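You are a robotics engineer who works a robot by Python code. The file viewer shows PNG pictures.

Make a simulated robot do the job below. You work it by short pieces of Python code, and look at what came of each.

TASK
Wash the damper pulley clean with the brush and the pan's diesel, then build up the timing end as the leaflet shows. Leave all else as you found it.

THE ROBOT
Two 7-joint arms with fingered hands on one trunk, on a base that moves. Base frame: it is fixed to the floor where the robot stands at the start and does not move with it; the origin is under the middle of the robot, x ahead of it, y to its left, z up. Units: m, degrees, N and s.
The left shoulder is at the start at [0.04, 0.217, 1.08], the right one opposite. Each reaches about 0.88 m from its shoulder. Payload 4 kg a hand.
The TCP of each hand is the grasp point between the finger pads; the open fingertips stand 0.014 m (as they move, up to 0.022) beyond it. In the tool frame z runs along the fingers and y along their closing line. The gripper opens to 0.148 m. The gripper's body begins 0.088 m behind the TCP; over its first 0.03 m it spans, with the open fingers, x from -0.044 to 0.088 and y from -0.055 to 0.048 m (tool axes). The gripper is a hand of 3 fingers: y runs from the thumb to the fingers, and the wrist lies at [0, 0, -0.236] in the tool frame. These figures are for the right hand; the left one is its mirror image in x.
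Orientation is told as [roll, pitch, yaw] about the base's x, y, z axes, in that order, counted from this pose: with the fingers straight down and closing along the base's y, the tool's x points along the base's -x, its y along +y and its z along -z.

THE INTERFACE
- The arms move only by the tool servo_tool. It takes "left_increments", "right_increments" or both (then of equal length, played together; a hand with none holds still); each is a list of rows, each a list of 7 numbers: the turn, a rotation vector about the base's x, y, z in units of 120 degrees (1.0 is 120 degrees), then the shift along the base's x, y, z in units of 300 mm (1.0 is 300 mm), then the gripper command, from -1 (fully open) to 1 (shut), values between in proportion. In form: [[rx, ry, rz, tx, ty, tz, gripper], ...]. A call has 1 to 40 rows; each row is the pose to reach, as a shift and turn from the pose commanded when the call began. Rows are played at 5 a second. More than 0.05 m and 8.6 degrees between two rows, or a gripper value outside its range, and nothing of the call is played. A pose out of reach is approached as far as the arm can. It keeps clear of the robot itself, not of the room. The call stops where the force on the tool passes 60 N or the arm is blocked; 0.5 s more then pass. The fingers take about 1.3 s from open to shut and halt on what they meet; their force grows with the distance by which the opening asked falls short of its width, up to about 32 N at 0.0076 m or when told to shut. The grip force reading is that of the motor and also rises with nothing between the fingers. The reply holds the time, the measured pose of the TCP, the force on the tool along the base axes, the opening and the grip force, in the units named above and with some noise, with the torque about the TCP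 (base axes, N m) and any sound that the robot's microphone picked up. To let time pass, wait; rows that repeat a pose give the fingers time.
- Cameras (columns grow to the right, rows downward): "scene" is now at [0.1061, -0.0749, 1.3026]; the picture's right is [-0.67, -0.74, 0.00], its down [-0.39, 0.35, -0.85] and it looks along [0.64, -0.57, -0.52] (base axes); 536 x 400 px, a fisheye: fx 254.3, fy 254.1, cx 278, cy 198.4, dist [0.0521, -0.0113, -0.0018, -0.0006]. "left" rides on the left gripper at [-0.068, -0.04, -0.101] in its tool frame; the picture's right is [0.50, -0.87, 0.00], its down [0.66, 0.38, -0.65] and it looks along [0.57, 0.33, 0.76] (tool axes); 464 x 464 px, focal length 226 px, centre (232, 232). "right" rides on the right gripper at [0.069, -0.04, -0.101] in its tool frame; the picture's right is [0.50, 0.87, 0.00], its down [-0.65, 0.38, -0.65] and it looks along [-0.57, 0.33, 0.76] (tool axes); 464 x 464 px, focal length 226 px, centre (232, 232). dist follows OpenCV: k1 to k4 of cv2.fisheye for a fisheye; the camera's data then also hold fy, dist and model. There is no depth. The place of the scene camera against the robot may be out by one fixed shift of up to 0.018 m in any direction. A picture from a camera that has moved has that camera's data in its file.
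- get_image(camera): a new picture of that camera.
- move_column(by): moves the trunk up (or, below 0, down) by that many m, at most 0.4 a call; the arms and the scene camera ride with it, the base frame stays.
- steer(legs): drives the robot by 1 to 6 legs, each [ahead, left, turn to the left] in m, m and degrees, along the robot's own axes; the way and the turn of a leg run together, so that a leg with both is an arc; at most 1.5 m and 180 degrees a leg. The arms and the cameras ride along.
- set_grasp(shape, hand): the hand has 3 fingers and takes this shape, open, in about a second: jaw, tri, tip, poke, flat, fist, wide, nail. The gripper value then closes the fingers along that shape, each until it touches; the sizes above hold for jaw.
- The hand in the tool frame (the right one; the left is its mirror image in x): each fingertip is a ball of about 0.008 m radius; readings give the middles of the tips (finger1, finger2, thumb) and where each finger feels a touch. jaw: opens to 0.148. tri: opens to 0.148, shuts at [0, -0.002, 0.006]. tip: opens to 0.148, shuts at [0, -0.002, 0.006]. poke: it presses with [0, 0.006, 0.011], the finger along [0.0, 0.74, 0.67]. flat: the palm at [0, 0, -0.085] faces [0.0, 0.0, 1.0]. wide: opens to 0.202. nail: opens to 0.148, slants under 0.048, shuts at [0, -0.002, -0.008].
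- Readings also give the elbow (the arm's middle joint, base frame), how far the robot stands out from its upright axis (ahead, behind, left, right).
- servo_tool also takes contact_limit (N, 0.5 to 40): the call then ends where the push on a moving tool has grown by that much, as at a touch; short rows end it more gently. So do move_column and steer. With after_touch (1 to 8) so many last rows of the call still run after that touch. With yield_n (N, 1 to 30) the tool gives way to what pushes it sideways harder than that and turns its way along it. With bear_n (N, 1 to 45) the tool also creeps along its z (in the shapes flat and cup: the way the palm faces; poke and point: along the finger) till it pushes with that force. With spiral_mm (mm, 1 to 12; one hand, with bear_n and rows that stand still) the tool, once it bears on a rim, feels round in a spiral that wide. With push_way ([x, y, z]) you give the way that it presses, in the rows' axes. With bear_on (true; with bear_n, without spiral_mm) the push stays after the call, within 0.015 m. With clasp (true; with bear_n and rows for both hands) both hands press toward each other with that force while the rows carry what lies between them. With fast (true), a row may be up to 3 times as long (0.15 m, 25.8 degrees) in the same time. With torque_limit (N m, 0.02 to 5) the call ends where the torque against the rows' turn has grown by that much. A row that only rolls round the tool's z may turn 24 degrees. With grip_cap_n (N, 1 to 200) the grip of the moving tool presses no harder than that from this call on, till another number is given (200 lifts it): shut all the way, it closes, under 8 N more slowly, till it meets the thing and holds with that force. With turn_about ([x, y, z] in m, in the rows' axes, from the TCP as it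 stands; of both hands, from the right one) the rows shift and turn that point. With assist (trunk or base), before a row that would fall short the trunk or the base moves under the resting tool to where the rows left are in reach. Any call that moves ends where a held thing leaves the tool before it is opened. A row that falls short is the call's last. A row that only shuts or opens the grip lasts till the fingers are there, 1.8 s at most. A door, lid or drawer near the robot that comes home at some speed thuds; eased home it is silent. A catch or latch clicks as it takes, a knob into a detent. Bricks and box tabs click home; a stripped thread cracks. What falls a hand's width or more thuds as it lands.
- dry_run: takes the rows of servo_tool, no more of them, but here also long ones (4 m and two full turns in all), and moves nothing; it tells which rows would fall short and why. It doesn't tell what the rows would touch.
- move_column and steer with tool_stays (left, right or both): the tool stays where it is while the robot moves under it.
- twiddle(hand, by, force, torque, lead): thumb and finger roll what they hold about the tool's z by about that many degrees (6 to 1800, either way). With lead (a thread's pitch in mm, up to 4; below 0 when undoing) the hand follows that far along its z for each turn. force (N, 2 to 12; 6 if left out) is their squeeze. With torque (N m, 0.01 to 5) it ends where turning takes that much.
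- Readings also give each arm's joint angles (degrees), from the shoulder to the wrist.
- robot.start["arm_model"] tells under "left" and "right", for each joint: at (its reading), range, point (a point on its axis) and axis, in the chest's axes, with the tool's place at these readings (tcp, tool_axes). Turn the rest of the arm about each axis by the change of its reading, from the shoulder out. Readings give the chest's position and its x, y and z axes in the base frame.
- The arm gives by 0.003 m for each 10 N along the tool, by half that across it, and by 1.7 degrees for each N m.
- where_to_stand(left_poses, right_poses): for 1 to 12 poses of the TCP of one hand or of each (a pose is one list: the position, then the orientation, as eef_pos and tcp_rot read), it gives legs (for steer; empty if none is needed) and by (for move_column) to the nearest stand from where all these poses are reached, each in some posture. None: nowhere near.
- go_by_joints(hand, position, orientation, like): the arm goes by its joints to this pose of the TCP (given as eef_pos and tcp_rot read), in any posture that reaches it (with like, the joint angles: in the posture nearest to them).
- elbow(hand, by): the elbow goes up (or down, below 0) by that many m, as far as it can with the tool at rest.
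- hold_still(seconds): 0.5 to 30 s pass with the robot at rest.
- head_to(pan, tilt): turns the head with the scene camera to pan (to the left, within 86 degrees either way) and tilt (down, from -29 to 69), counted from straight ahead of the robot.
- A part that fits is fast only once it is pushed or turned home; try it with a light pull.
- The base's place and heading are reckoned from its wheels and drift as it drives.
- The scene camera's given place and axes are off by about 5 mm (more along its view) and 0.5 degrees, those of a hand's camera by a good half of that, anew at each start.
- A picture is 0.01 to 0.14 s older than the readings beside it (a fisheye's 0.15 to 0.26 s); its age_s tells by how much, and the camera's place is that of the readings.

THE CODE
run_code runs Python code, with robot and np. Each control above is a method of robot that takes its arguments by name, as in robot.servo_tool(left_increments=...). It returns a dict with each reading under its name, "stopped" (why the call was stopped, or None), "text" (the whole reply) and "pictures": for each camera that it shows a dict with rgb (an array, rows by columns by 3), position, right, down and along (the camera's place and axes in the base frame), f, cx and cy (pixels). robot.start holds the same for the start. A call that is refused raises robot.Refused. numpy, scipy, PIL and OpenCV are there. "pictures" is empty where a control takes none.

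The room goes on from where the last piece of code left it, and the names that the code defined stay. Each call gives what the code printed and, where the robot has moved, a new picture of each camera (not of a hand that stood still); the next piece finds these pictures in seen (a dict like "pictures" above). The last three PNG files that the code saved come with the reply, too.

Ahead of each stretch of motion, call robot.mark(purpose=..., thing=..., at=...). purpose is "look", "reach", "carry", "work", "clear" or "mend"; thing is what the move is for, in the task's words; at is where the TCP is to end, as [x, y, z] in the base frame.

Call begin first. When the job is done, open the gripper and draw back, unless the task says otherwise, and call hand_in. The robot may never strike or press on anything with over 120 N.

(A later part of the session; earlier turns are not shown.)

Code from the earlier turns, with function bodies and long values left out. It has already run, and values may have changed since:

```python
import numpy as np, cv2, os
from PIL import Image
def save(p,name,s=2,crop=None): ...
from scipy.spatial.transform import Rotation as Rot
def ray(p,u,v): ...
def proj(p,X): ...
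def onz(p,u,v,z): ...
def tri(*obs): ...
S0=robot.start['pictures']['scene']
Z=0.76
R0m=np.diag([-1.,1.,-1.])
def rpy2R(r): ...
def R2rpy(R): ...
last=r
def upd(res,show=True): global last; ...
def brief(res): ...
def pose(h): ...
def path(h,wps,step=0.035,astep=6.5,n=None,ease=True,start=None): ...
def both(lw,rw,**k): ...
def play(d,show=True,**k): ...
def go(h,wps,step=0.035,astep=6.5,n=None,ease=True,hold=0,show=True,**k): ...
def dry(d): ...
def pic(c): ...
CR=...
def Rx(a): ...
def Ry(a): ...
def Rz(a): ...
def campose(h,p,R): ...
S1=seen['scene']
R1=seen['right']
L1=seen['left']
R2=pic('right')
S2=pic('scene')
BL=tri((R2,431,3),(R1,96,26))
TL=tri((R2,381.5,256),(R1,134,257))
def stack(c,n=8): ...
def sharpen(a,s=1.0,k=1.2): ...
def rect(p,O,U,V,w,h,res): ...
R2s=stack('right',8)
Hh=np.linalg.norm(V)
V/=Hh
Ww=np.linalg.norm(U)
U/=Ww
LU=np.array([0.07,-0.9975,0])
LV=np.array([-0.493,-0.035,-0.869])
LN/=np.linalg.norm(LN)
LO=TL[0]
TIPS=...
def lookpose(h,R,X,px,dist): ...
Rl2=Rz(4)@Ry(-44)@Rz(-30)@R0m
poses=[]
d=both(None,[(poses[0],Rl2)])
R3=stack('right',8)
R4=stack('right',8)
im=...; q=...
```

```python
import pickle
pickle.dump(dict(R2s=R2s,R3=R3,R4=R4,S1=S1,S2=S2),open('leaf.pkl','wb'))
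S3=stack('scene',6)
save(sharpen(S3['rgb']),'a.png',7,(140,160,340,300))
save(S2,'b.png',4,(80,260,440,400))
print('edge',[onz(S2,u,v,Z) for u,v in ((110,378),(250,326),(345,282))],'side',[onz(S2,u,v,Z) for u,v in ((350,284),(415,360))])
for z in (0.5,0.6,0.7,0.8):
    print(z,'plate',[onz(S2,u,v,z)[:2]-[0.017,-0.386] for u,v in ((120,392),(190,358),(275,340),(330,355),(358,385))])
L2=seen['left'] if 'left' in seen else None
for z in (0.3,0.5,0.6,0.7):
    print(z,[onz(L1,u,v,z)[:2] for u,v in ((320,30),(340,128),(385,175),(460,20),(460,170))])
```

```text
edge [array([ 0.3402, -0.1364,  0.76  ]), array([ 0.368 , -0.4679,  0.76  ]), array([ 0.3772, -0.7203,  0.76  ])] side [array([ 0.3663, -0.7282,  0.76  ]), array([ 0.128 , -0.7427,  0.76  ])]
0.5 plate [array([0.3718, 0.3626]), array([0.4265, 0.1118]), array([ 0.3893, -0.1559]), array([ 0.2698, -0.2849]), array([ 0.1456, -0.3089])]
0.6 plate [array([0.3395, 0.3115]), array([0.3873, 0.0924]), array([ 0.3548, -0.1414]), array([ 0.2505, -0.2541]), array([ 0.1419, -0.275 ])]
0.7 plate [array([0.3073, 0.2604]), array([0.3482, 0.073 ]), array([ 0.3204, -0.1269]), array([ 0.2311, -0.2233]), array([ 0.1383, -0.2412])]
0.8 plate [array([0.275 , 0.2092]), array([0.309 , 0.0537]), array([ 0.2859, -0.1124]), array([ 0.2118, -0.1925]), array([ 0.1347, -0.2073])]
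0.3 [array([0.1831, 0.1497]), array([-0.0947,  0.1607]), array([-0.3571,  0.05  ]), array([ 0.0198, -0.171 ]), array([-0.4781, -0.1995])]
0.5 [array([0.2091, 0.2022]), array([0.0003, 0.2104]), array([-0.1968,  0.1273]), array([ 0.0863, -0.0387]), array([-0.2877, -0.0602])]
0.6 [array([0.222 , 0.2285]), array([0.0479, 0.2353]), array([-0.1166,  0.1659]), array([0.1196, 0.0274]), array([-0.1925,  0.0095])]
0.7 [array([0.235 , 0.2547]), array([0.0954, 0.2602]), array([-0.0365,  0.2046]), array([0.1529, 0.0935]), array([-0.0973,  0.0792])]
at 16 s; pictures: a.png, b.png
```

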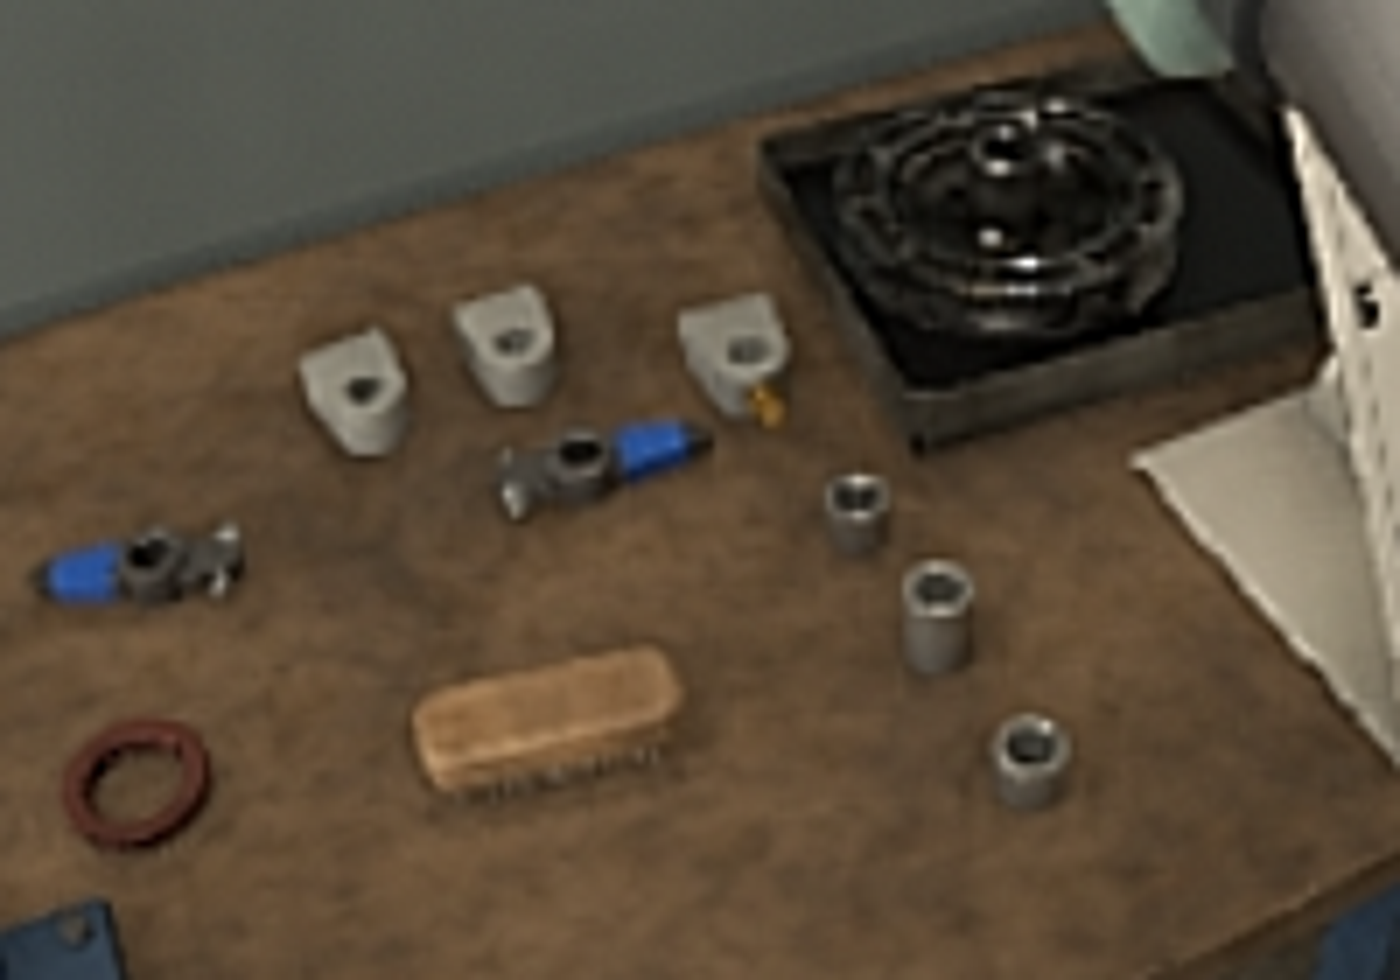

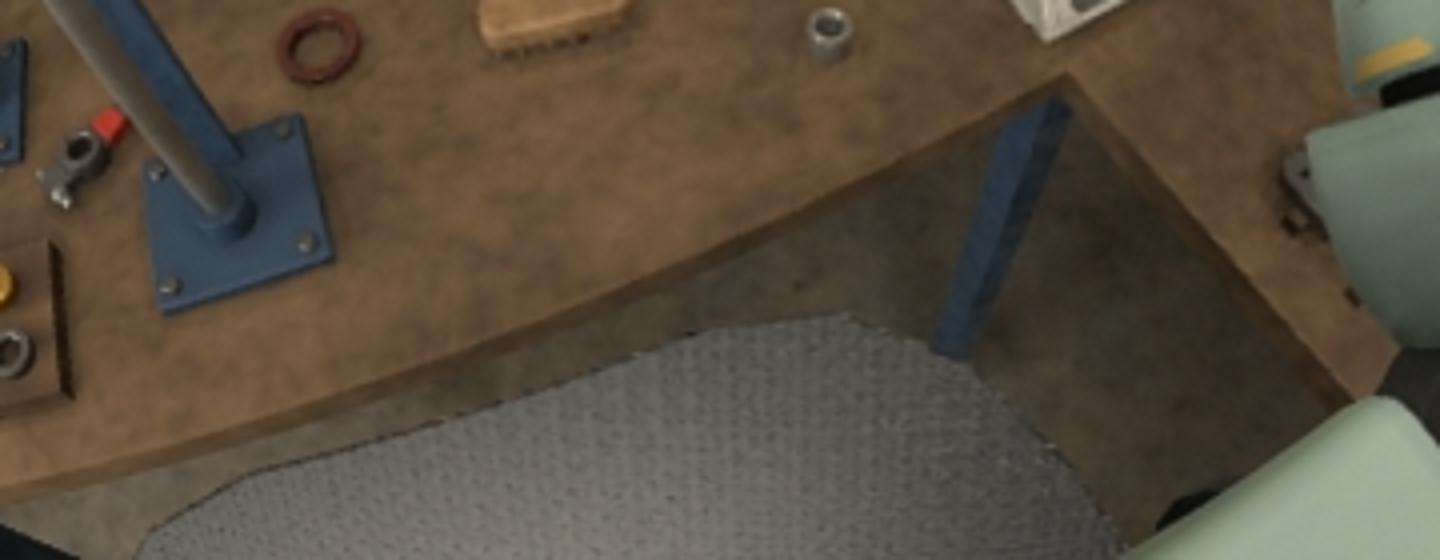

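```python
def s3(x,y): return (S3,140+x/7-0.5,160+y/7-0.5)
def r1(x,y): return (R1,464-x/3-0.5,464-y/3-0.5)
for n,a,b in [('pan FL top',(912,398),(787,925)),('pan FL bot',(918,455),(790,965)),('pan BL top',(762,145),(768,815)),('hub',(1005,150),(885,820)),
   ('seal',(138,782),(282,1010)),('brush top',(545,700),(500,1015)),('socket1',(1030,745),(778,1148)),('socket2',(937,587),(756,1020)),('prop',(1132,462),(921,1002))]:
    print(n,tri(s3(*a),r1(*b)))
for z in (0.785,0.79): print('rim',[onz(*s3(*a),z) for a in ((912,398),(762,145),(1215,50),(1315,285))])
for z in (0.80,0.81): print('pul',[onz(*s3(*a),z) for a in ((840,200),(1180,180),(1000,92),(1030,300))])
print('brush',[onz(*s3(*a),0.79) for a in ((420,725),(672,672),(540,672),(555,730))])
```

```text
pan FL top (array([ 0.6696, -0.6456,  0.7718]), [0.0031, 0.0031])
pan FL bot (array([ 0.6718, -0.6491,  0.7346]), [0.0037, 0.0037])
pan BL top (array([ 0.8774, -0.6509,  0.7773]), [0.0055, 0.0055])
hub (array([ 0.7691, -0.7422,  0.8166]), [0.0084, 0.0084])
seal (array([ 0.605 , -0.2888,  0.7475]), [0.0016, 0.0016])
brush top (array([ 0.5679, -0.4515,  0.7714]), [0.0005, 0.0005])
socket1 (array([ 0.5021, -0.6209,  0.7369]), [0.001, 0.001])
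socket2 (array([ 0.5706, -0.6132,  0.7638]), [0.0023, 0.0023])
prop (array([ 0.6308, -0.7389,  0.7314]), [0.0055, 0.0055])
rim [array([ 0.6542, -0.6368,  0.785 ]), array([ 0.8626, -0.6418,  0.785 ]), array([ 0.8497, -0.9021,  0.785 ]), array([ 0.6487, -0.8365,  0.785 ])]
rim [array([ 0.649 , -0.6347,  0.79  ]), array([ 0.8554, -0.6396,  0.79  ]), array([ 0.8426, -0.8974,  0.79  ]), array([ 0.6436, -0.8324,  0.79  ])]
pul [array([ 0.7812, -0.6539,  0.8   ]), array([ 0.7296, -0.8092,  0.8   ]), array([ 0.8367, -0.7636,  0.8   ]), array([ 0.6766, -0.7029,  0.8   ])]
pul [array([ 0.7681, -0.6493,  0.81  ]), array([ 0.7175, -0.8014,  0.81  ]), array([ 0.8224, -0.7567,  0.81  ]), array([ 0.6656, -0.6973,  0.81  ])]
brush [array([ 0.5588, -0.4051,  0.79  ]), array([ 0.5478, -0.4974,  0.79  ]), array([ 0.5664, -0.4524,  0.79  ]), array([ 0.5384, -0.4506,  0.79  ])]
at 16 s; pictures: none, as the robot has not moved
```

```python
from scipy.optimize import least_squares
AM=robot.start['arm_model']
def fk(h,q,chest=None):
    m=AM[h]; Rm=np.eye(3); t=np.zeros(3); pts=[]
    for i in range(7):
        a=np.array(m['axis'][i]); a/=np.linalg.norm(a); c=np.array(m['point'][i])
        pts.append(Rm@c+t)
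        Ri=Rot.from_rotvec(a*np.radians(q[i]-m['at'][i])).as_matrix()
        t=Rm@(c-Ri@c)+t; Rm=Rm@Ri
    p=Rm@np.array(m['tcp'])+t; R=Rm@np.array(m['tool_axes']).T
    if chest is None: chest=(np.array(last['chest position']),np.array(last['chest axes']).T)
    cp,cR=chest
    return cR@p+cp,cR@R,np.array([cR@x+cp for x in pts])
for h in ('left','right'):
    p,R,pts=fk(h,last[h+'_joint angles']); print(h,p,last[h+'_eef_pos'],R2rpy(R),last[h+'_tcp_rot'],pts[3],last[h+'_elbow'])
def chest_at(x,y,hd,dz): return (np.array([x,y,1.08+dz])+Rz(hd)@np.array([0.003,-0.002,0]),Rz(hd))
def ik(h,p,R,q0,chest=None,el=None,w=0.0005):
    lo=np.array([a for a,b in AM[h]['range']])+1;hi=np.array([b for a,b in AM[h]['range']])-1
    q0=np.clip(np.array(q0,float),lo+0.01,hi-0.01)
    def f(q):
        pp,RR,pts=fk(h,q,chest)
        e=[*(pp-p)*100,*Rot.from_matrix(RR@R.T).as_rotvec()*20,*(q-q0)*w]
        if el is not None: e+=list((pts[3]-el)*0.5)
        return e
    s=least_squares(f,q0,bounds=(lo,hi)); pp,RR,pts=fk(h,s.x,chest)
    return s.x,np.linalg.norm(pp-p),np.degrees(Rot.from_matrix(RR@R.T).magnitude()),pts
q=np.array(last['right_joint angles'])
for st in ((0.11,-0.48,0,0.1),(0.11,-0.48,20,0.1),(0.11,-0.48,40,0.1),(0.11,-0.48,20,0.2)):
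    ch=chest_at(*st); print(st)
    for nm,p,yaw in (('brush',[0.56,-0.45,0.77],-90),('brush',[0.56,-0.45,0.77],90),('pul',[0.82,-0.74,0.83],-90),('dip',[0.77,-0.87,0.78],0)):
        for q0 in (q,[90,30,-90,90,-110,107,-38]):
            qq,ep,er,pts=ik('right',np.array(p),rpy2R([0,0,yaw]),q0,ch)
            print('  ',nm,yaw,np.round(qq),round(ep,3),round(er,1),pts[3].round(2))
```

```text
left [0.2256 0.0186 1.0027] [0.2295, 0.0168, 1.0009] [-0.3483 -0.1263  0.5801] [-0.3, 0.0, 0.7] [0.0656 0.2002 1.0965] [0.0665, 0.1978, 1.0953]
right [ 0.4562 -0.849   0.995 ] [0.4599, -0.85, 0.9907] [ 25.7338 -37.3268 -34.8303] [25.6, -37.1, -34.7] [ 0.4067 -0.6063  1.1931] [0.409, -0.6088, 1.1904]
(0.11, -0.48, 0, 0.1)
   brush -90 [ 70. -22. 146.   3.   2. 108. 165.] 0.065 22.0 [ 0.46 -0.58  1.04]
   brush -90 [  81.    5. -112.   87. -120.   79. -117.] 0.0 0.0 [ 0.51 -0.7   1.12]
   brush 90 [ 70. -22. 146.   3.   2. 108. -15.] 0.065 22.1 [ 0.46 -0.58  1.04]
   brush 90 [  64.    8.  -86.   87. -150.  108.   44.] 0.0 0.0 [ 0.48 -0.72  1.02]
   pul -90 [ 75.   1.  30.  11. 123.  96. 144.] 0.016 5.2 [ 0.51 -0.72  1.12]
   pul -90 [  89.   18. -124.   44.  -90.   69. -171.] 0.023 11.2 [ 0.5  -0.79  1.16]
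   dip 0 [ 72.  11.  57.  11. 102.  91.  42.] 0.009 2.9 [ 0.49 -0.79  1.09]
   dip 0 [  74.   20.  -79.   11. -124.   87.   55.] 0.009 2.9 [ 0.49 -0.79  1.09]
(0.11, -0.48, 20, 0.1)
   brush -90 [ 98. -22. 146.  93.  65.  64. 119.] 0.052 17.4 [ 0.5  -0.44  1.2 ]
   brush -90 [  82.   29. -114.  106. -127.   78. -100.] 0.0 0.0 [ 0.58 -0.7   1.13]
   brush 90 [ 98. -22. 146.  93.  65.  64. -61.] 0.052 17.4 [ 0.5  -0.44  1.2 ]
   brush 90 [  57.   31.  -78.  106. -154.  112.   55.] 0.0 0.0 [ 0.54 -0.73  1.01]
   pul -90 [ 72.   6.  76.  47.  78. 108. 114.] 0.0 0.0 [ 0.57 -0.62  1.08]
   pul -90 [  94.   47. -128.   58.  -90.   71. -171.] 0.008 4.3 [ 0.56 -0.81  1.18]
   dip 0 [ 68.  16.  88.  51.  80. 101.  11.] 0.0 0.0 [ 0.56 -0.68  1.06]
   dip 0 [  64.   60.  -79.   51. -118.   87.   75.] 0.0 0.0 [ 0.5  -0.89  1.1 ]
(0.11, -0.48, 40, 0.1)
   brush -90 [101. -22. 146. 121. 100.  49. 103.] 0.002 0.7 [ 0.46 -0.31  1.22]
   brush -90 [  80.   54. -115.  122. -136.   78.  -88.] 0.0 0.0 [ 0.64 -0.69  1.13]
   brush 90 [101. -22. 146. 122. 100.  49. -77.] 0.002 0.7 [ 0.46 -0.31  1.22]
   brush 90 [  48.   56.  -73.  122. -151.  105.   70.] 0.0 0.0 [ 0.6  -0.73  1.04]
   pul -90 [ 63.  22.  80.  69.  78. 122.  91.] 0.0 0.0 [ 0.61 -0.56  1.04]
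   pul -90 [ 112.   76. -146.   71.  -92.   70. -171.] 0.002 1.1 [ 0.58 -0.82  1.2 ]
   dip 0 [ 60.  34.  98.  66.  82. 107.  -6.] 0.0 0.0 [ 0.62 -0.64  1.04]
   dip 0 [ -65.  117.  -26.   66. -163.  -42. -110.] 0.0 0.0 [ 0.61 -0.78  1.22]
(0.11, -0.48, 20, 0.2)
   brush -90 [ 84. -22. 146.  79.  69.  53. 130.] 0.041 13.7 [ 0.5  -0.44  1.22]
   brush -90 [  72.   25. -117.   93. -130.   68. -100.] 0.0 0.0 [ 0.57 -0.68  1.16]
   brush 90 [ 84. -22. 146.  79.  69.  53. -50.] 0.041 13.7 [ 0.5  -0.44  1.22]
   brush 90 [  47.   28.  -78.   93. -158.  100.   53.] 0.0 0.0 [ 0.51 -0.72  1.06]
   pul -90 [ 68.  14.  89.  25.  80.  88. 133.] 0.0 0.0 [ 0.56 -0.67  1.15]
   pul -90 [  78.   42. -120.   48.  -90.   62. -171.] 0.011 5.3 [ 0.56 -0.79  1.21]
   dip 0 [61. 26. 98. 23. 82. 81. 33.] 0.0 0.0 [ 0.54 -0.75  1.13]
   dip 0 [  57.   46.  -79.   23. -107.   75.   63.] 0.0 0.0 [ 0.52 -0.82  1.14]
at 16 s; pictures: none, as the robot has not moved
```

```python
ch=(np.array(last['chest position'])+[0,0,0.16],np.array(last['chest axes']).T)
qa=np.array(last['right_joint angles'])
# pose now that becomes a pose over the brush area after the drive
tgt=np.array([0.50,-0.62,1.10])
qb,ep,er,pts=ik('right',tgt,rpy2R([0,0,60]),[95,20,-100,100,-115,100,60],ch)
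print(qb.round(),ep,er,pts[3])
for s in np.linspace(0,1,11):
    p,R,pts=fk('right',qa+(qb-qa)*s,ch); print(round(s,1),p.round(2),R[:,2].round(2),'el',pts[3].round(2),'wr',pts[5].round(2))
```

```text
[ 109.   46. -101.  103. -112.  109.   51.] 1.511771712929013e-07 2.359628655668927e-05 [ 0.323  -0.8362  1.3285]
0.0 [ 0.46 -0.85  1.15] [ 0.7   0.04 -0.72] el [ 0.41 -0.61  1.35] wr [ 0.29 -0.86  1.32]
0.1 [ 0.36 -0.9   1.2 ] [ 0.46 -0.15 -0.88] el [ 0.4  -0.64  1.36] wr [ 0.25 -0.87  1.41]
0.2 [ 0.25 -0.92  1.26] [ 0.14 -0.31 -0.94] el [ 0.39 -0.66  1.37] wr [ 0.22 -0.84  1.48]
0.3 [ 0.15 -0.88  1.33] [-0.21 -0.35 -0.91] el [ 0.39 -0.68  1.38] wr [ 0.2  -0.8   1.55]
0.4 [ 0.08 -0.8   1.39] [-0.5  -0.25 -0.83] el [ 0.38 -0.71  1.38] wr [ 0.2  -0.74  1.59]
0.5 [ 0.07 -0.68  1.43] [-0.67 -0.03 -0.74] el [ 0.37 -0.73  1.38] wr [ 0.22 -0.67  1.61]
0.6 [ 0.11 -0.56  1.44] [-0.68  0.22 -0.7 ] el [ 0.37 -0.75  1.37] wr [ 0.27 -0.61  1.6 ]
0.7 [ 0.21 -0.47  1.39] [-0.54  0.41 -0.74] el [ 0.36 -0.77  1.37] wr [ 0.33 -0.57  1.57]
0.8 [ 0.33 -0.45  1.31] [-0.32  0.44 -0.84] el [ 0.35 -0.79  1.36] wr [ 0.4  -0.56  1.51]
0.9 [ 0.43 -0.51  1.2 ] [-0.12  0.29 -0.95] el [ 0.34 -0.81  1.34] wr [ 0.46 -0.57  1.43]
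1.0 [ 0.5  -0.62  1.1 ] [ 0. -0. -1.] el [ 0.32 -0.84  1.33] wr [ 0.5  -0.62  1.34]
at 16 s; pictures: none, as the robot has not moved
```

```python
robot.mark(purpose="reach", thing="brush", at=[0.5,-0.62,1.11])
upd(robot.move_column(by=0.16))
try:
    upd(robot.go_by_joints(hand='right',position=[0.50,-0.62,1.11],orientation=[0,0,60],like=[float(x) for x in qb]))
except robot.Refused as e: print('refused',e)
```

```text
t 18.6 stopped: None
  left [0.23, 0.0166, 1.159] [-0.3, 0.0, 0.7] F [0.9, 0.2, -0.7] T [-0.02, -0.03, -0.02] w 0.1478 gf 0.0 q [130.5, 91.0, -88.4, 137.9, -127.2, 160.0, -105.5] el [0.0674, 0.1953, 1.2548]
  right [0.4601, -0.8513, 1.1493] [25.6, -37.1, -34.7] F [0.2, 0.4, 0.9] T [-0.01, 0.01, 0.0] w 0.1478 gf 0.0 q [107.2, -2.8, 88.4, 124.7, 60.1, 136.3, -52.5] el [0.4065, -0.6101, 1.3502]
  | robot x, y, heading: [0.0172, -0.3859, 0.8]
  | chest position: [0.0191, -0.3836, 1.2383]
refused it found no way there; nothing moved
at 19 s; pictures: scene, right, left
```

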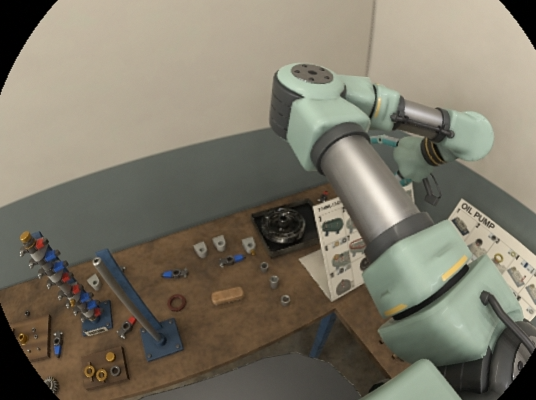

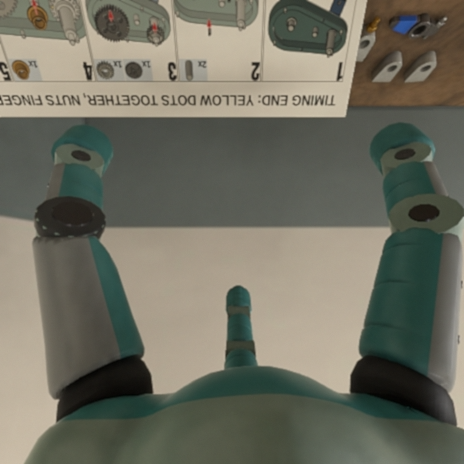

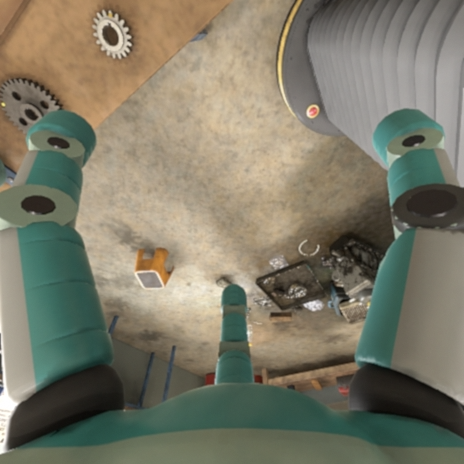

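```python
def dryp(h,wps,**k):
    t=robot.dry_run(**{h+'_increments':path(h,wps,**k)})['text']; print(t.split('\n')[0]); return t
dryp('right',[([0.50,-0.62,1.11],[0,0,60])])
dryp('right',[([0.55,-0.62,1.11],[0,0,0])])
dryp('right',[([0.62,-0.68,1.11],[0,-20,0]),([0.55,-0.5,1.05],[0,0,60])])
def circle(h,p,R,q0,chest=None,n=24):
    ch=chest or (np.array(last['chest position']),np.array(last['chest axes']).T)
    _,_,pts=fk(h,q0,ch); S=pts[1]; W=np.array(p)-R[:,2]*0.236
    ax=(W-S)/np.linalg.norm(W-S); dn=np.array([0,0,-1.]); dn-=ax*(dn@ax); dn/=np.linalg.norm(dn); sd=np.cross(ax,dn)
    D=np.linalg.norm(W-S); a=(0.372**2-0.279**2+D*D)/(2*D); rr=np.sqrt(max(0.372**2-a*a,1e-4))
    q=np.array(q0,float)
    e0=pts[3]-S; ang0=np.degrees(np.arctan2(e0@sd,e0@dn)); print('ang0',ang0)
    for ang in np.linspace(ang0,-np.sign(ang0)*110,n):
        el=S+ax*a+rr*(dn*np.cos(np.radians(ang))+sd*np.sin(np.radians(ang)))
        q,ep,er,pts=ik(h,np.array(p),R,q,ch,el=el); print(round(ang),q.round(),round(ep,3),round(er,1),pts[3].round(2))
p,R=pose('right'); circle('right',p,R,last['right_joint angles'],n=12)
```

```text
right hand would fall short: row 14, 15, 16, 17 (row 14: the arm would meet the robot's body; short by 0.008 m and 3.0 degrees; another posture of the arm reaches the last pose; with assist the robot looks for a place from which the rows are in reach)
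right hand would fall short: row 9, 10 (row 9: the arm would meet the robot's body; short by 0.021 m and 4.0 degrees; another posture of the arm reaches the last pose; with assist the robot looks for a place from which the rows are in reach)
right hand would fall short: row 11, 12, 13, 14, 15, 16, 17, 18, 19 (row 11: joint 2, 6 at its end (1 is at the shoulder); short by 0.021 m and 6.0 degrees; another posture of the arm reaches the last pose; with assist the robot looks for a place from which the rows are in reach)
ang0 102.15888692695943
102 [107.  -3.  89. 123.  62. 135. -51.] 0.0 0.0 [ 0.41 -0.61  1.35]
83 [ 98.  -2.  81. 123.  47. 159. -65.] 0.0 0.0 [ 0.42 -0.61  1.3 ]
64 [ 97.  -2.  80. 123.  44. 163. -68.] 0.0 0.0 [ 0.42 -0.61  1.29]
44 [ 97.  -2.  80. 123.  44. 163. -68.] 0.0 0.0 [ 0.42 -0.61  1.29]
25 [ 97.  -2.  80. 123.  44. 163. -68.] 0.0 0.0 [ 0.42 -0.61  1.29]
6 [ 97.  -2.  80. 123.  44. 163. -68.] 0.0 0.0 [ 0.42 -0.61  1.29]
-14 [ 97.  -2.  80. 123.  44. 163. -68.] 0.0 0.0 [ 0.42 -0.61  1.29]
-33 [ 97.  -2.  80. 123.  44. 163. -68.] 0.0 0.0 [ 0.42 -0.61  1.29]
-52 [ 97.  -2.  80. 123.  44. 163. -68.] 0.0 0.0 [ 0.42 -0.61  1.29]
-71 [ 97.  -2.  80. 123.  44. 163. -68.] 0.0 0.0 [ 0.42 -0.61  1.29]
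-91 [ 97.  -2.  80. 123.  44. 163. -68.] 0.0 0.0 [ 0.42 -0.61  1.29]
-110 [169.  29. 141. 123.  85.  21. -24.] 0.0 0.0 [ 0.14 -0.79  1.54]
at 19 s; pictures: scene
```

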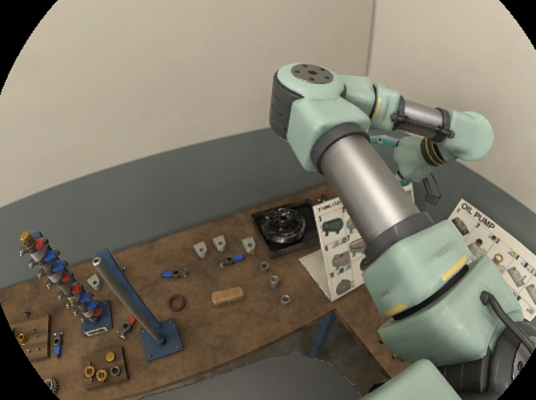

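```python
def leg_to(x,y,hd,frm=None):
    bx,by,bh=last['robot x, y, heading'] if frm is None else frm
    dloc=(Rz(-bh)@np.array([x-bx,y-by,0]))[:2]; th=np.radians(hd-bh)
    if abs(th)<1e-4: return [float(dloc[0]),float(dloc[1]),0.0]
    Vm=np.array([[np.sin(th),-(1-np.cos(th))],[1-np.cos(th),np.sin(th)]])/th
    a=np.linalg.solve(Vm,dloc); return [float(a[0]),float(a[1]),float(hd-bh)]
lg=leg_to(0.11,-0.48,25); print(lg)
robot.mark(purpose="look", thing="damper pulley in the pan", at=[0.71,-0.72,1.15])
upd(robot.steer(legs=[lg]))
```

```text
[0.06996893554102125, -0.11328281412505042, 24.2]
t 21.1 stopped: None
  left [0.1388, -0.0259, 1.1597] [-0.2, -0.1, 24.7] F [-0.7, 0.0, -0.3] T [-0.01, -0.04, -0.07] w 0.1478 gf 0.1 q [130.6, 91.0, -88.3, 137.9, -127.3, 160.2, -105.6] el [-0.0825, 0.0734, 1.2566]
  right [0.7038, -0.7225, 1.1504] [25.6, -37.0, -10.6] F [0.0, 0.0, 1.3] T [0.01, 0.02, 0.01] w 0.1478 gf 0.1 q [107.4, -2.8, 88.3, 124.7, 60.0, 136.3, -52.5] el [0.557, -0.5255, 1.3514]
  | robot x, y, heading: [0.1096, -0.4805, 24.7]
  | chest position: [0.1102, -0.4775, 1.24]
at 21 s; pictures: scene, right, left
```

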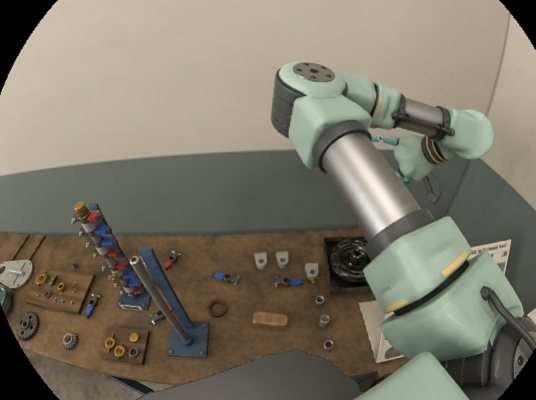

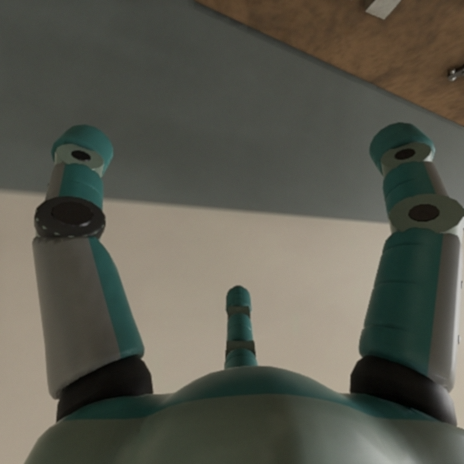

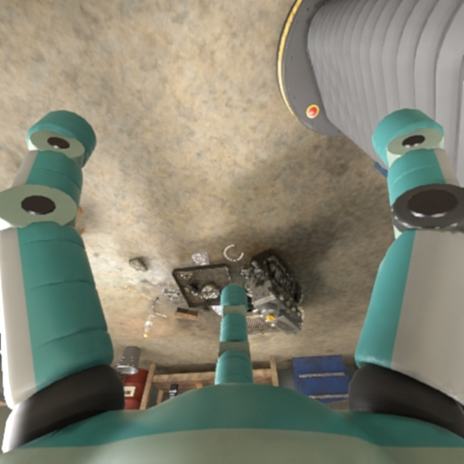

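```python
A=([0.785,-0.76,0.95],[0,0,-20])
dryp('right',[A])
dryp('right',[A,([0.57,-0.46,0.92],[0,0,90])])
dryp('right',[A,([0.57,-0.46,0.92],[0,0,-90])])
dryp('right',[A,([0.78,-0.5,0.95],[0,0,0]),([0.57,-0.46,0.92],[0,0,90])])
dryp('right',[A,([0.8,-0.42,0.95],[0,10,0]),([0.57,-0.46,0.92],[0,0,90])])
qA,ep,er,pts=ik('right',np.array(A[0]),rpy2R(A[1]),last['right_joint angles']);print(qA.round(),pts[3])
circle('right',np.array(A[0]),rpy2R(A[1]),qA,n=12)
```

```text
every row is in reach
right hand would fall short: row 23, 24, 25, 26, 27 (row 23: the arm would meet the robot's body; short by 0.022 m and 6.0 degrees; another posture of the arm reaches the last pose; with assist the robot looks for a place from which the rows are in reach)
right hand would fall short: row 17, 18, 19, 20, 21 (row 17: the arm would meet the robot's body; short by 0.019 m and 3.0 degrees; another posture of the arm reaches the last pose; with assist the robot looks for a place from which the rows are in reach)
right hand would fall short: row 24, 25, 26, 27, 28, 29, 30, 31 (row 24: the arm would meet the robot's body; short by 0.01 m and 4.0 degrees; another posture of the arm reaches the last pose; with assist the robot looks for a place from which the rows are in reach)
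right hand would fall short: row 23, 24, 25, 26, 27, 28, 29, 30, 31, 32, 33 (row 23: the arm would meet the robot's body; short by 0.006 m and 2.0 degrees; another posture of the arm reaches the last pose; with assist the robot looks for a place from which the rows are in reach)
[ 72.   7.  73.  69.  69. 127.  18.] [ 0.5763 -0.5792  1.1422]
ang0 64.36161975146277
64 [ 72.   7.  73.  69.  69. 127.  18.] 0.0 0.0 [ 0.58 -0.58  1.14]
49 [ 67.   9.  62.  69.  71. 139.  14.] 0.0 0.0 [ 0.57 -0.6   1.11]
33 [ 60.  13.  51.  69.  72. 155.   8.] 0.0 0.0 [ 0.56 -0.62  1.09]
17 [ 58.  15.  46.  69.  71. 163.   4.] 0.0 0.0 [ 0.56 -0.64  1.08]
1 [ 58.  15.  46.  69.  71. 163.   4.] 0.0 0.0 [ 0.56 -0.64  1.08]
-15 [ 58.  15.  46.  69.  71. 163.   4.] 0.0 0.0 [ 0.56 -0.64  1.08]
-31 [ 58.  15.  46.  69.  71. 163.   4.] 0.0 0.0 [ 0.56 -0.64  1.08]
-47 [ 58.  15.  46.  69.  71. 163.   4.] 0.0 0.0 [ 0.56 -0.64  1.08]
-62 [ 58.  15.  46.  69.  71. 163.   4.] 0.0 0.0 [ 0.56 -0.64  1.08]
-78 [ 58.  15.  46.  69.  71. 163.   4.] 0.0 0.0 [ 0.56 -0.64  1.08]
-94 [ 58.  15.  46.  69.  71. 163.   4.] 0.0 0.0 [ 0.56 -0.64  1.08]
-110 [ 58.  15.  46.  69.  71. 163.   4.] 0.0 0.0 [ 0.56 -0.64  1.08]
at 21 s; pictures: scene
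```

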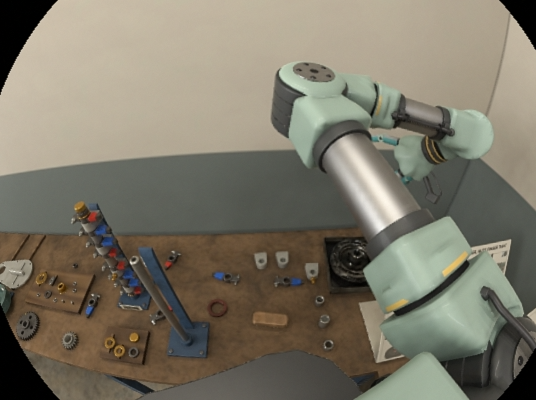

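```python
robot.mark(purpose="look", thing="damper pulley in the pan", at=A[0])
go('right',[A])
P1=stack('right',8)
save(np.clip((sharpen(P1['rgb'],1,0.8)/255)**0.6*255,0,255),'a.png',4,(60,0,404,300))
```

```text
t 23.7 stopped: None
  left [0.1389, -0.0264, 1.1605] [-0.2, 0.0, 24.7] F [0.5, 0.2, -0.3] T [0.03, 0.03, -0.02] w 0.1478 gf 0.1 q [130.7, 91.0, -88.3, 137.9, -127.3, 160.4, -105.6] el [-0.0863, 0.0716, 1.2563]
  right [0.7868, -0.7605, 0.9501] [-0.2, -0.1, -20.0] F [0.8, 1.2, -1.1] T [0.04, -0.03, 0.0] w 0.1478 gf 0.1 q [68.8, 7.8, 66.0, 71.5, 68.9, 135.7, 13.7] el [0.5745, -0.5883, 1.1238]
  | right joints allow a turn about the tool's z of: [170.0, -230.0]
  | robot x, y, heading: [0.1096, -0.4805, 24.7]
  | chest position: [0.1121, -0.4782, 1.2386]
at 24 s; pictures: scene, right, a.png
```

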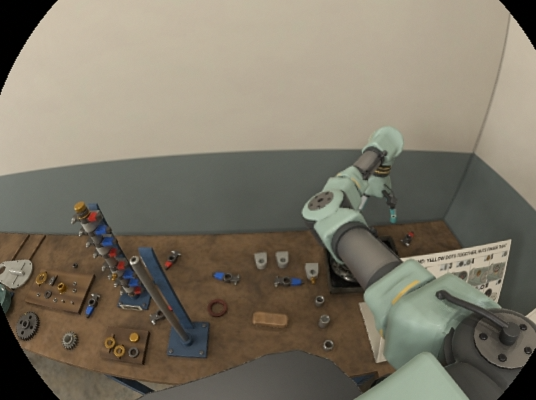

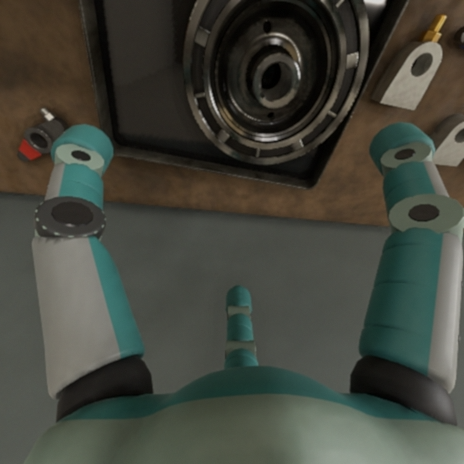

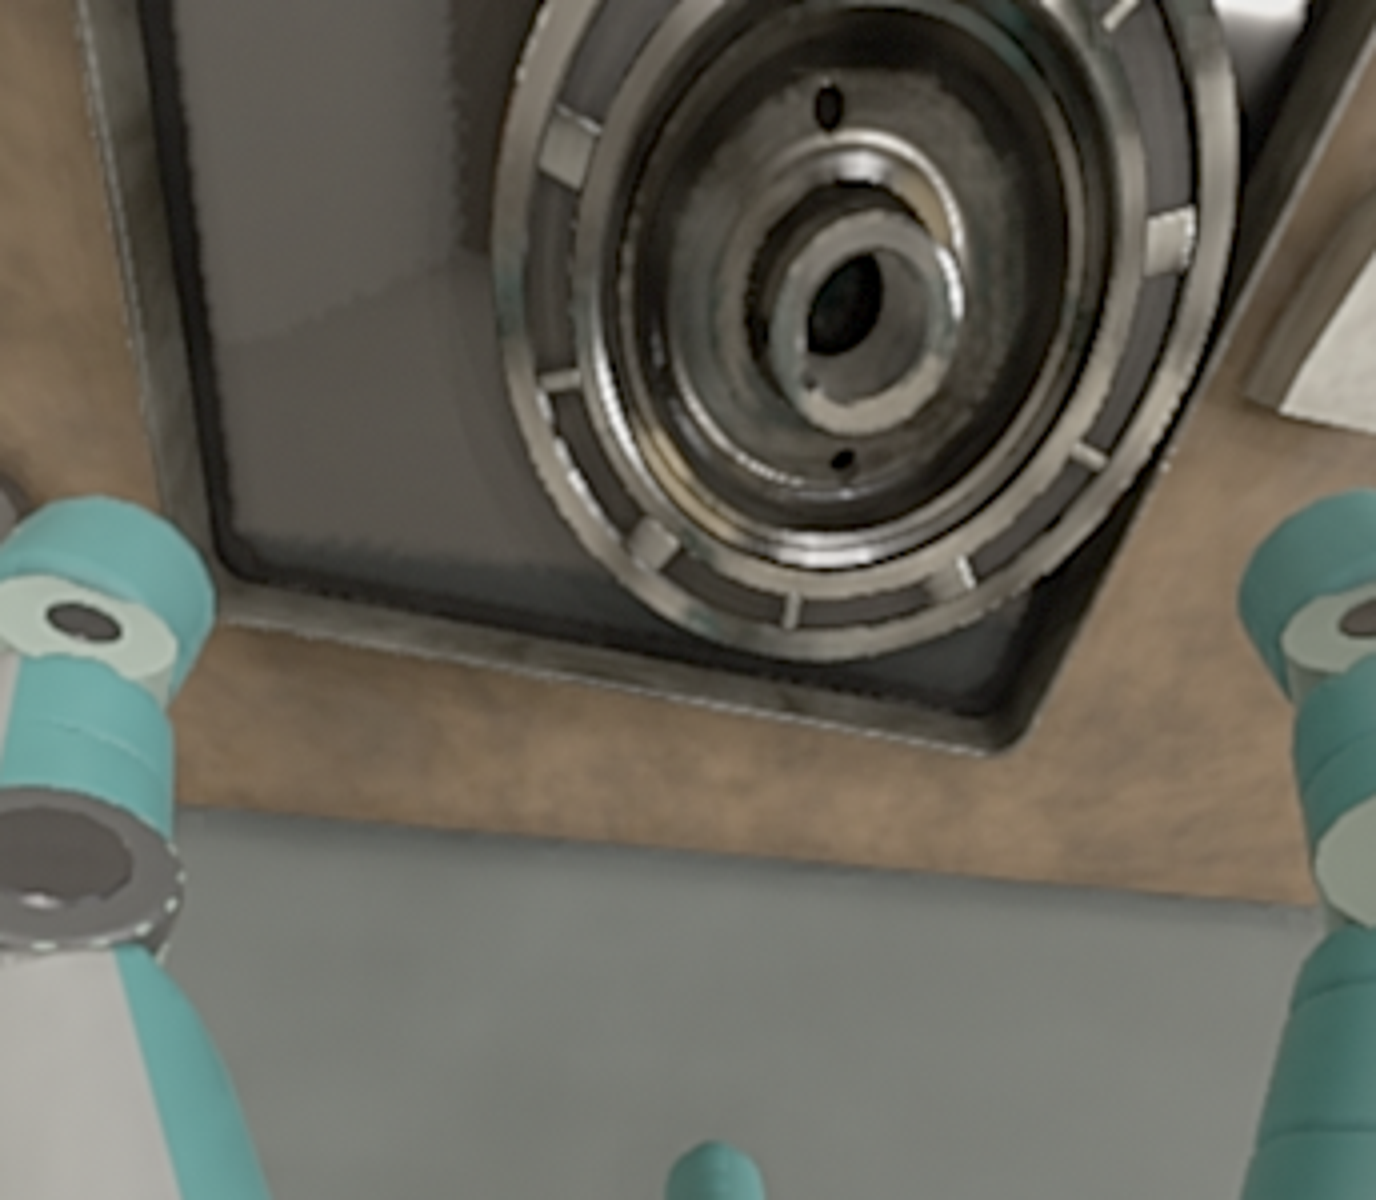

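```python
def top(p,cx,cy,z,w=0.2,res=0.0002,gam=0.7,sh=0.8,grid=0.01,name=None,h=None):
    """top-down rectified view: up=+x, left=+y"""
    h=h or w
    q=dict(p); q['rgb']=sharpen(np.asarray(p['rgb']),1.0,sh) if sh else p['rgb']
    im=rect(q,[cx+h/2,cy+w/2,z],[0,-1,0],[-1,0,0],w,h,res)
    im=(np.clip(im/255,0,1)**gam*255).astype(np.uint8).copy()
    if grid:
        for y in np.arange(np.ceil((cy-w/2)/grid)*grid,cy+w/2,grid):
            u=int(round((cy+w/2-y)/res)); cv2.line(im,(u,0),(u,10),(255,255,0),1)
            if round(y/grid)%2==0: cv2.putText(im,'%.3f'%y,(u-22,24),0,0.42,(255,255,0),1)
        for x in np.arange(np.ceil((cx-h/2)/grid)*grid,cx+h/2,grid):
            v=int(round((cx+h/2-x)/res)); cv2.line(im,(0,v),(10,v),(255,255,0),1)
            if round(x/grid)%2==0: cv2.putText(im,'%.3f'%x,(12,v+4),0,0.42,(255,255,0),1)
    if name: Image.fromarray(im).save(name)
    return im
def p1(x,y): return (P1,60+x/4-0.5,y/4-0.5)
print('hub',tri(p1(866,320),r1(885,820),s3(1005,150)))
print('hub',tri(p1(866,320),r1(885,820)))
print('pan BL',tri(p1(1012,752),r1(768,815)))
print('brass knob',tri((P1,440,22),r1(719,922)),'block hole',tri((P1,422,64),r1(717,891)))
top(P1,0.78,-0.78,0.795,w=0.32,h=0.26,res=0.00022,name='a.png');
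```

```text
hub (array([ 0.7308, -0.7306,  0.8367]), [0.0065, 0.0074, 0.0134])
hub (array([ 0.726 , -0.7362,  0.8382]), [0.0006, 0.0006])
pan BL (array([ 0.8303, -0.6501,  0.7995]), [0.0002, 0.0002])
brass knob (array([ 0.6656, -0.595 ,  0.7782]), [0.0003, 0.0003]) block hole (array([ 0.6955, -0.5949,  0.7878]), [0.0011, 0.0011])
at 24 s; pictures: a.png
```

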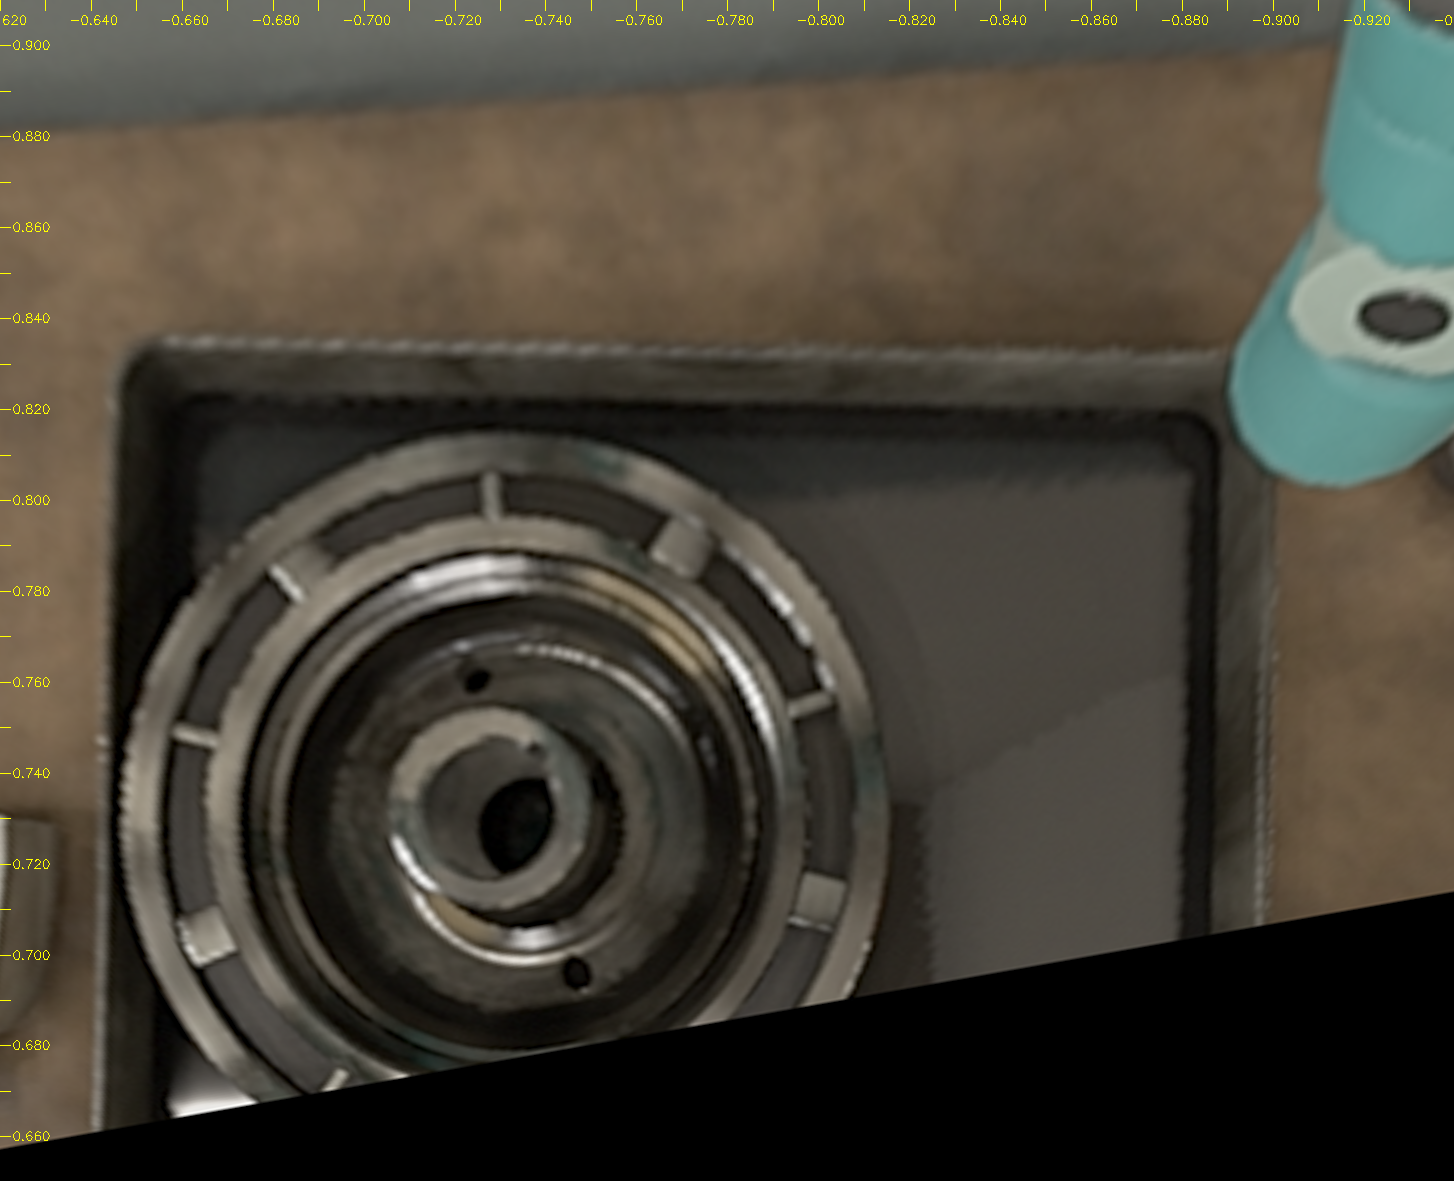

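```python
save(np.clip(P1['rgb']*1.6,0,255),'a.png',7,(175,0,385,175))
q=dict(R3); q['rgb']=sharpen(R3['rgb'],1.0,0.9)
im=rect(q,LO+0.325*LU+0.11*LV,LU,LV,0.085,0.07,0.0001)
q=dict(R2s); q['rgb']=sharpen(R2s['rgb'],1.0,0.9)
im2=rect(q,LO+0.0*LU+0.19*LV,LU,LV,0.42,0.11,0.00025)
Image.fromarray(np.clip((np.clip(im,0,255)/255)**0.6*255,0,255).astype(np.uint8)).save('b.png')
Image.fromarray(np.clip((np.clip(im2,0,255)/255)**0.6*255,0,255).astype(np.uint8)).save('c.png')
```

```text
at 24 s; pictures: a.png, b.png, c.png
```

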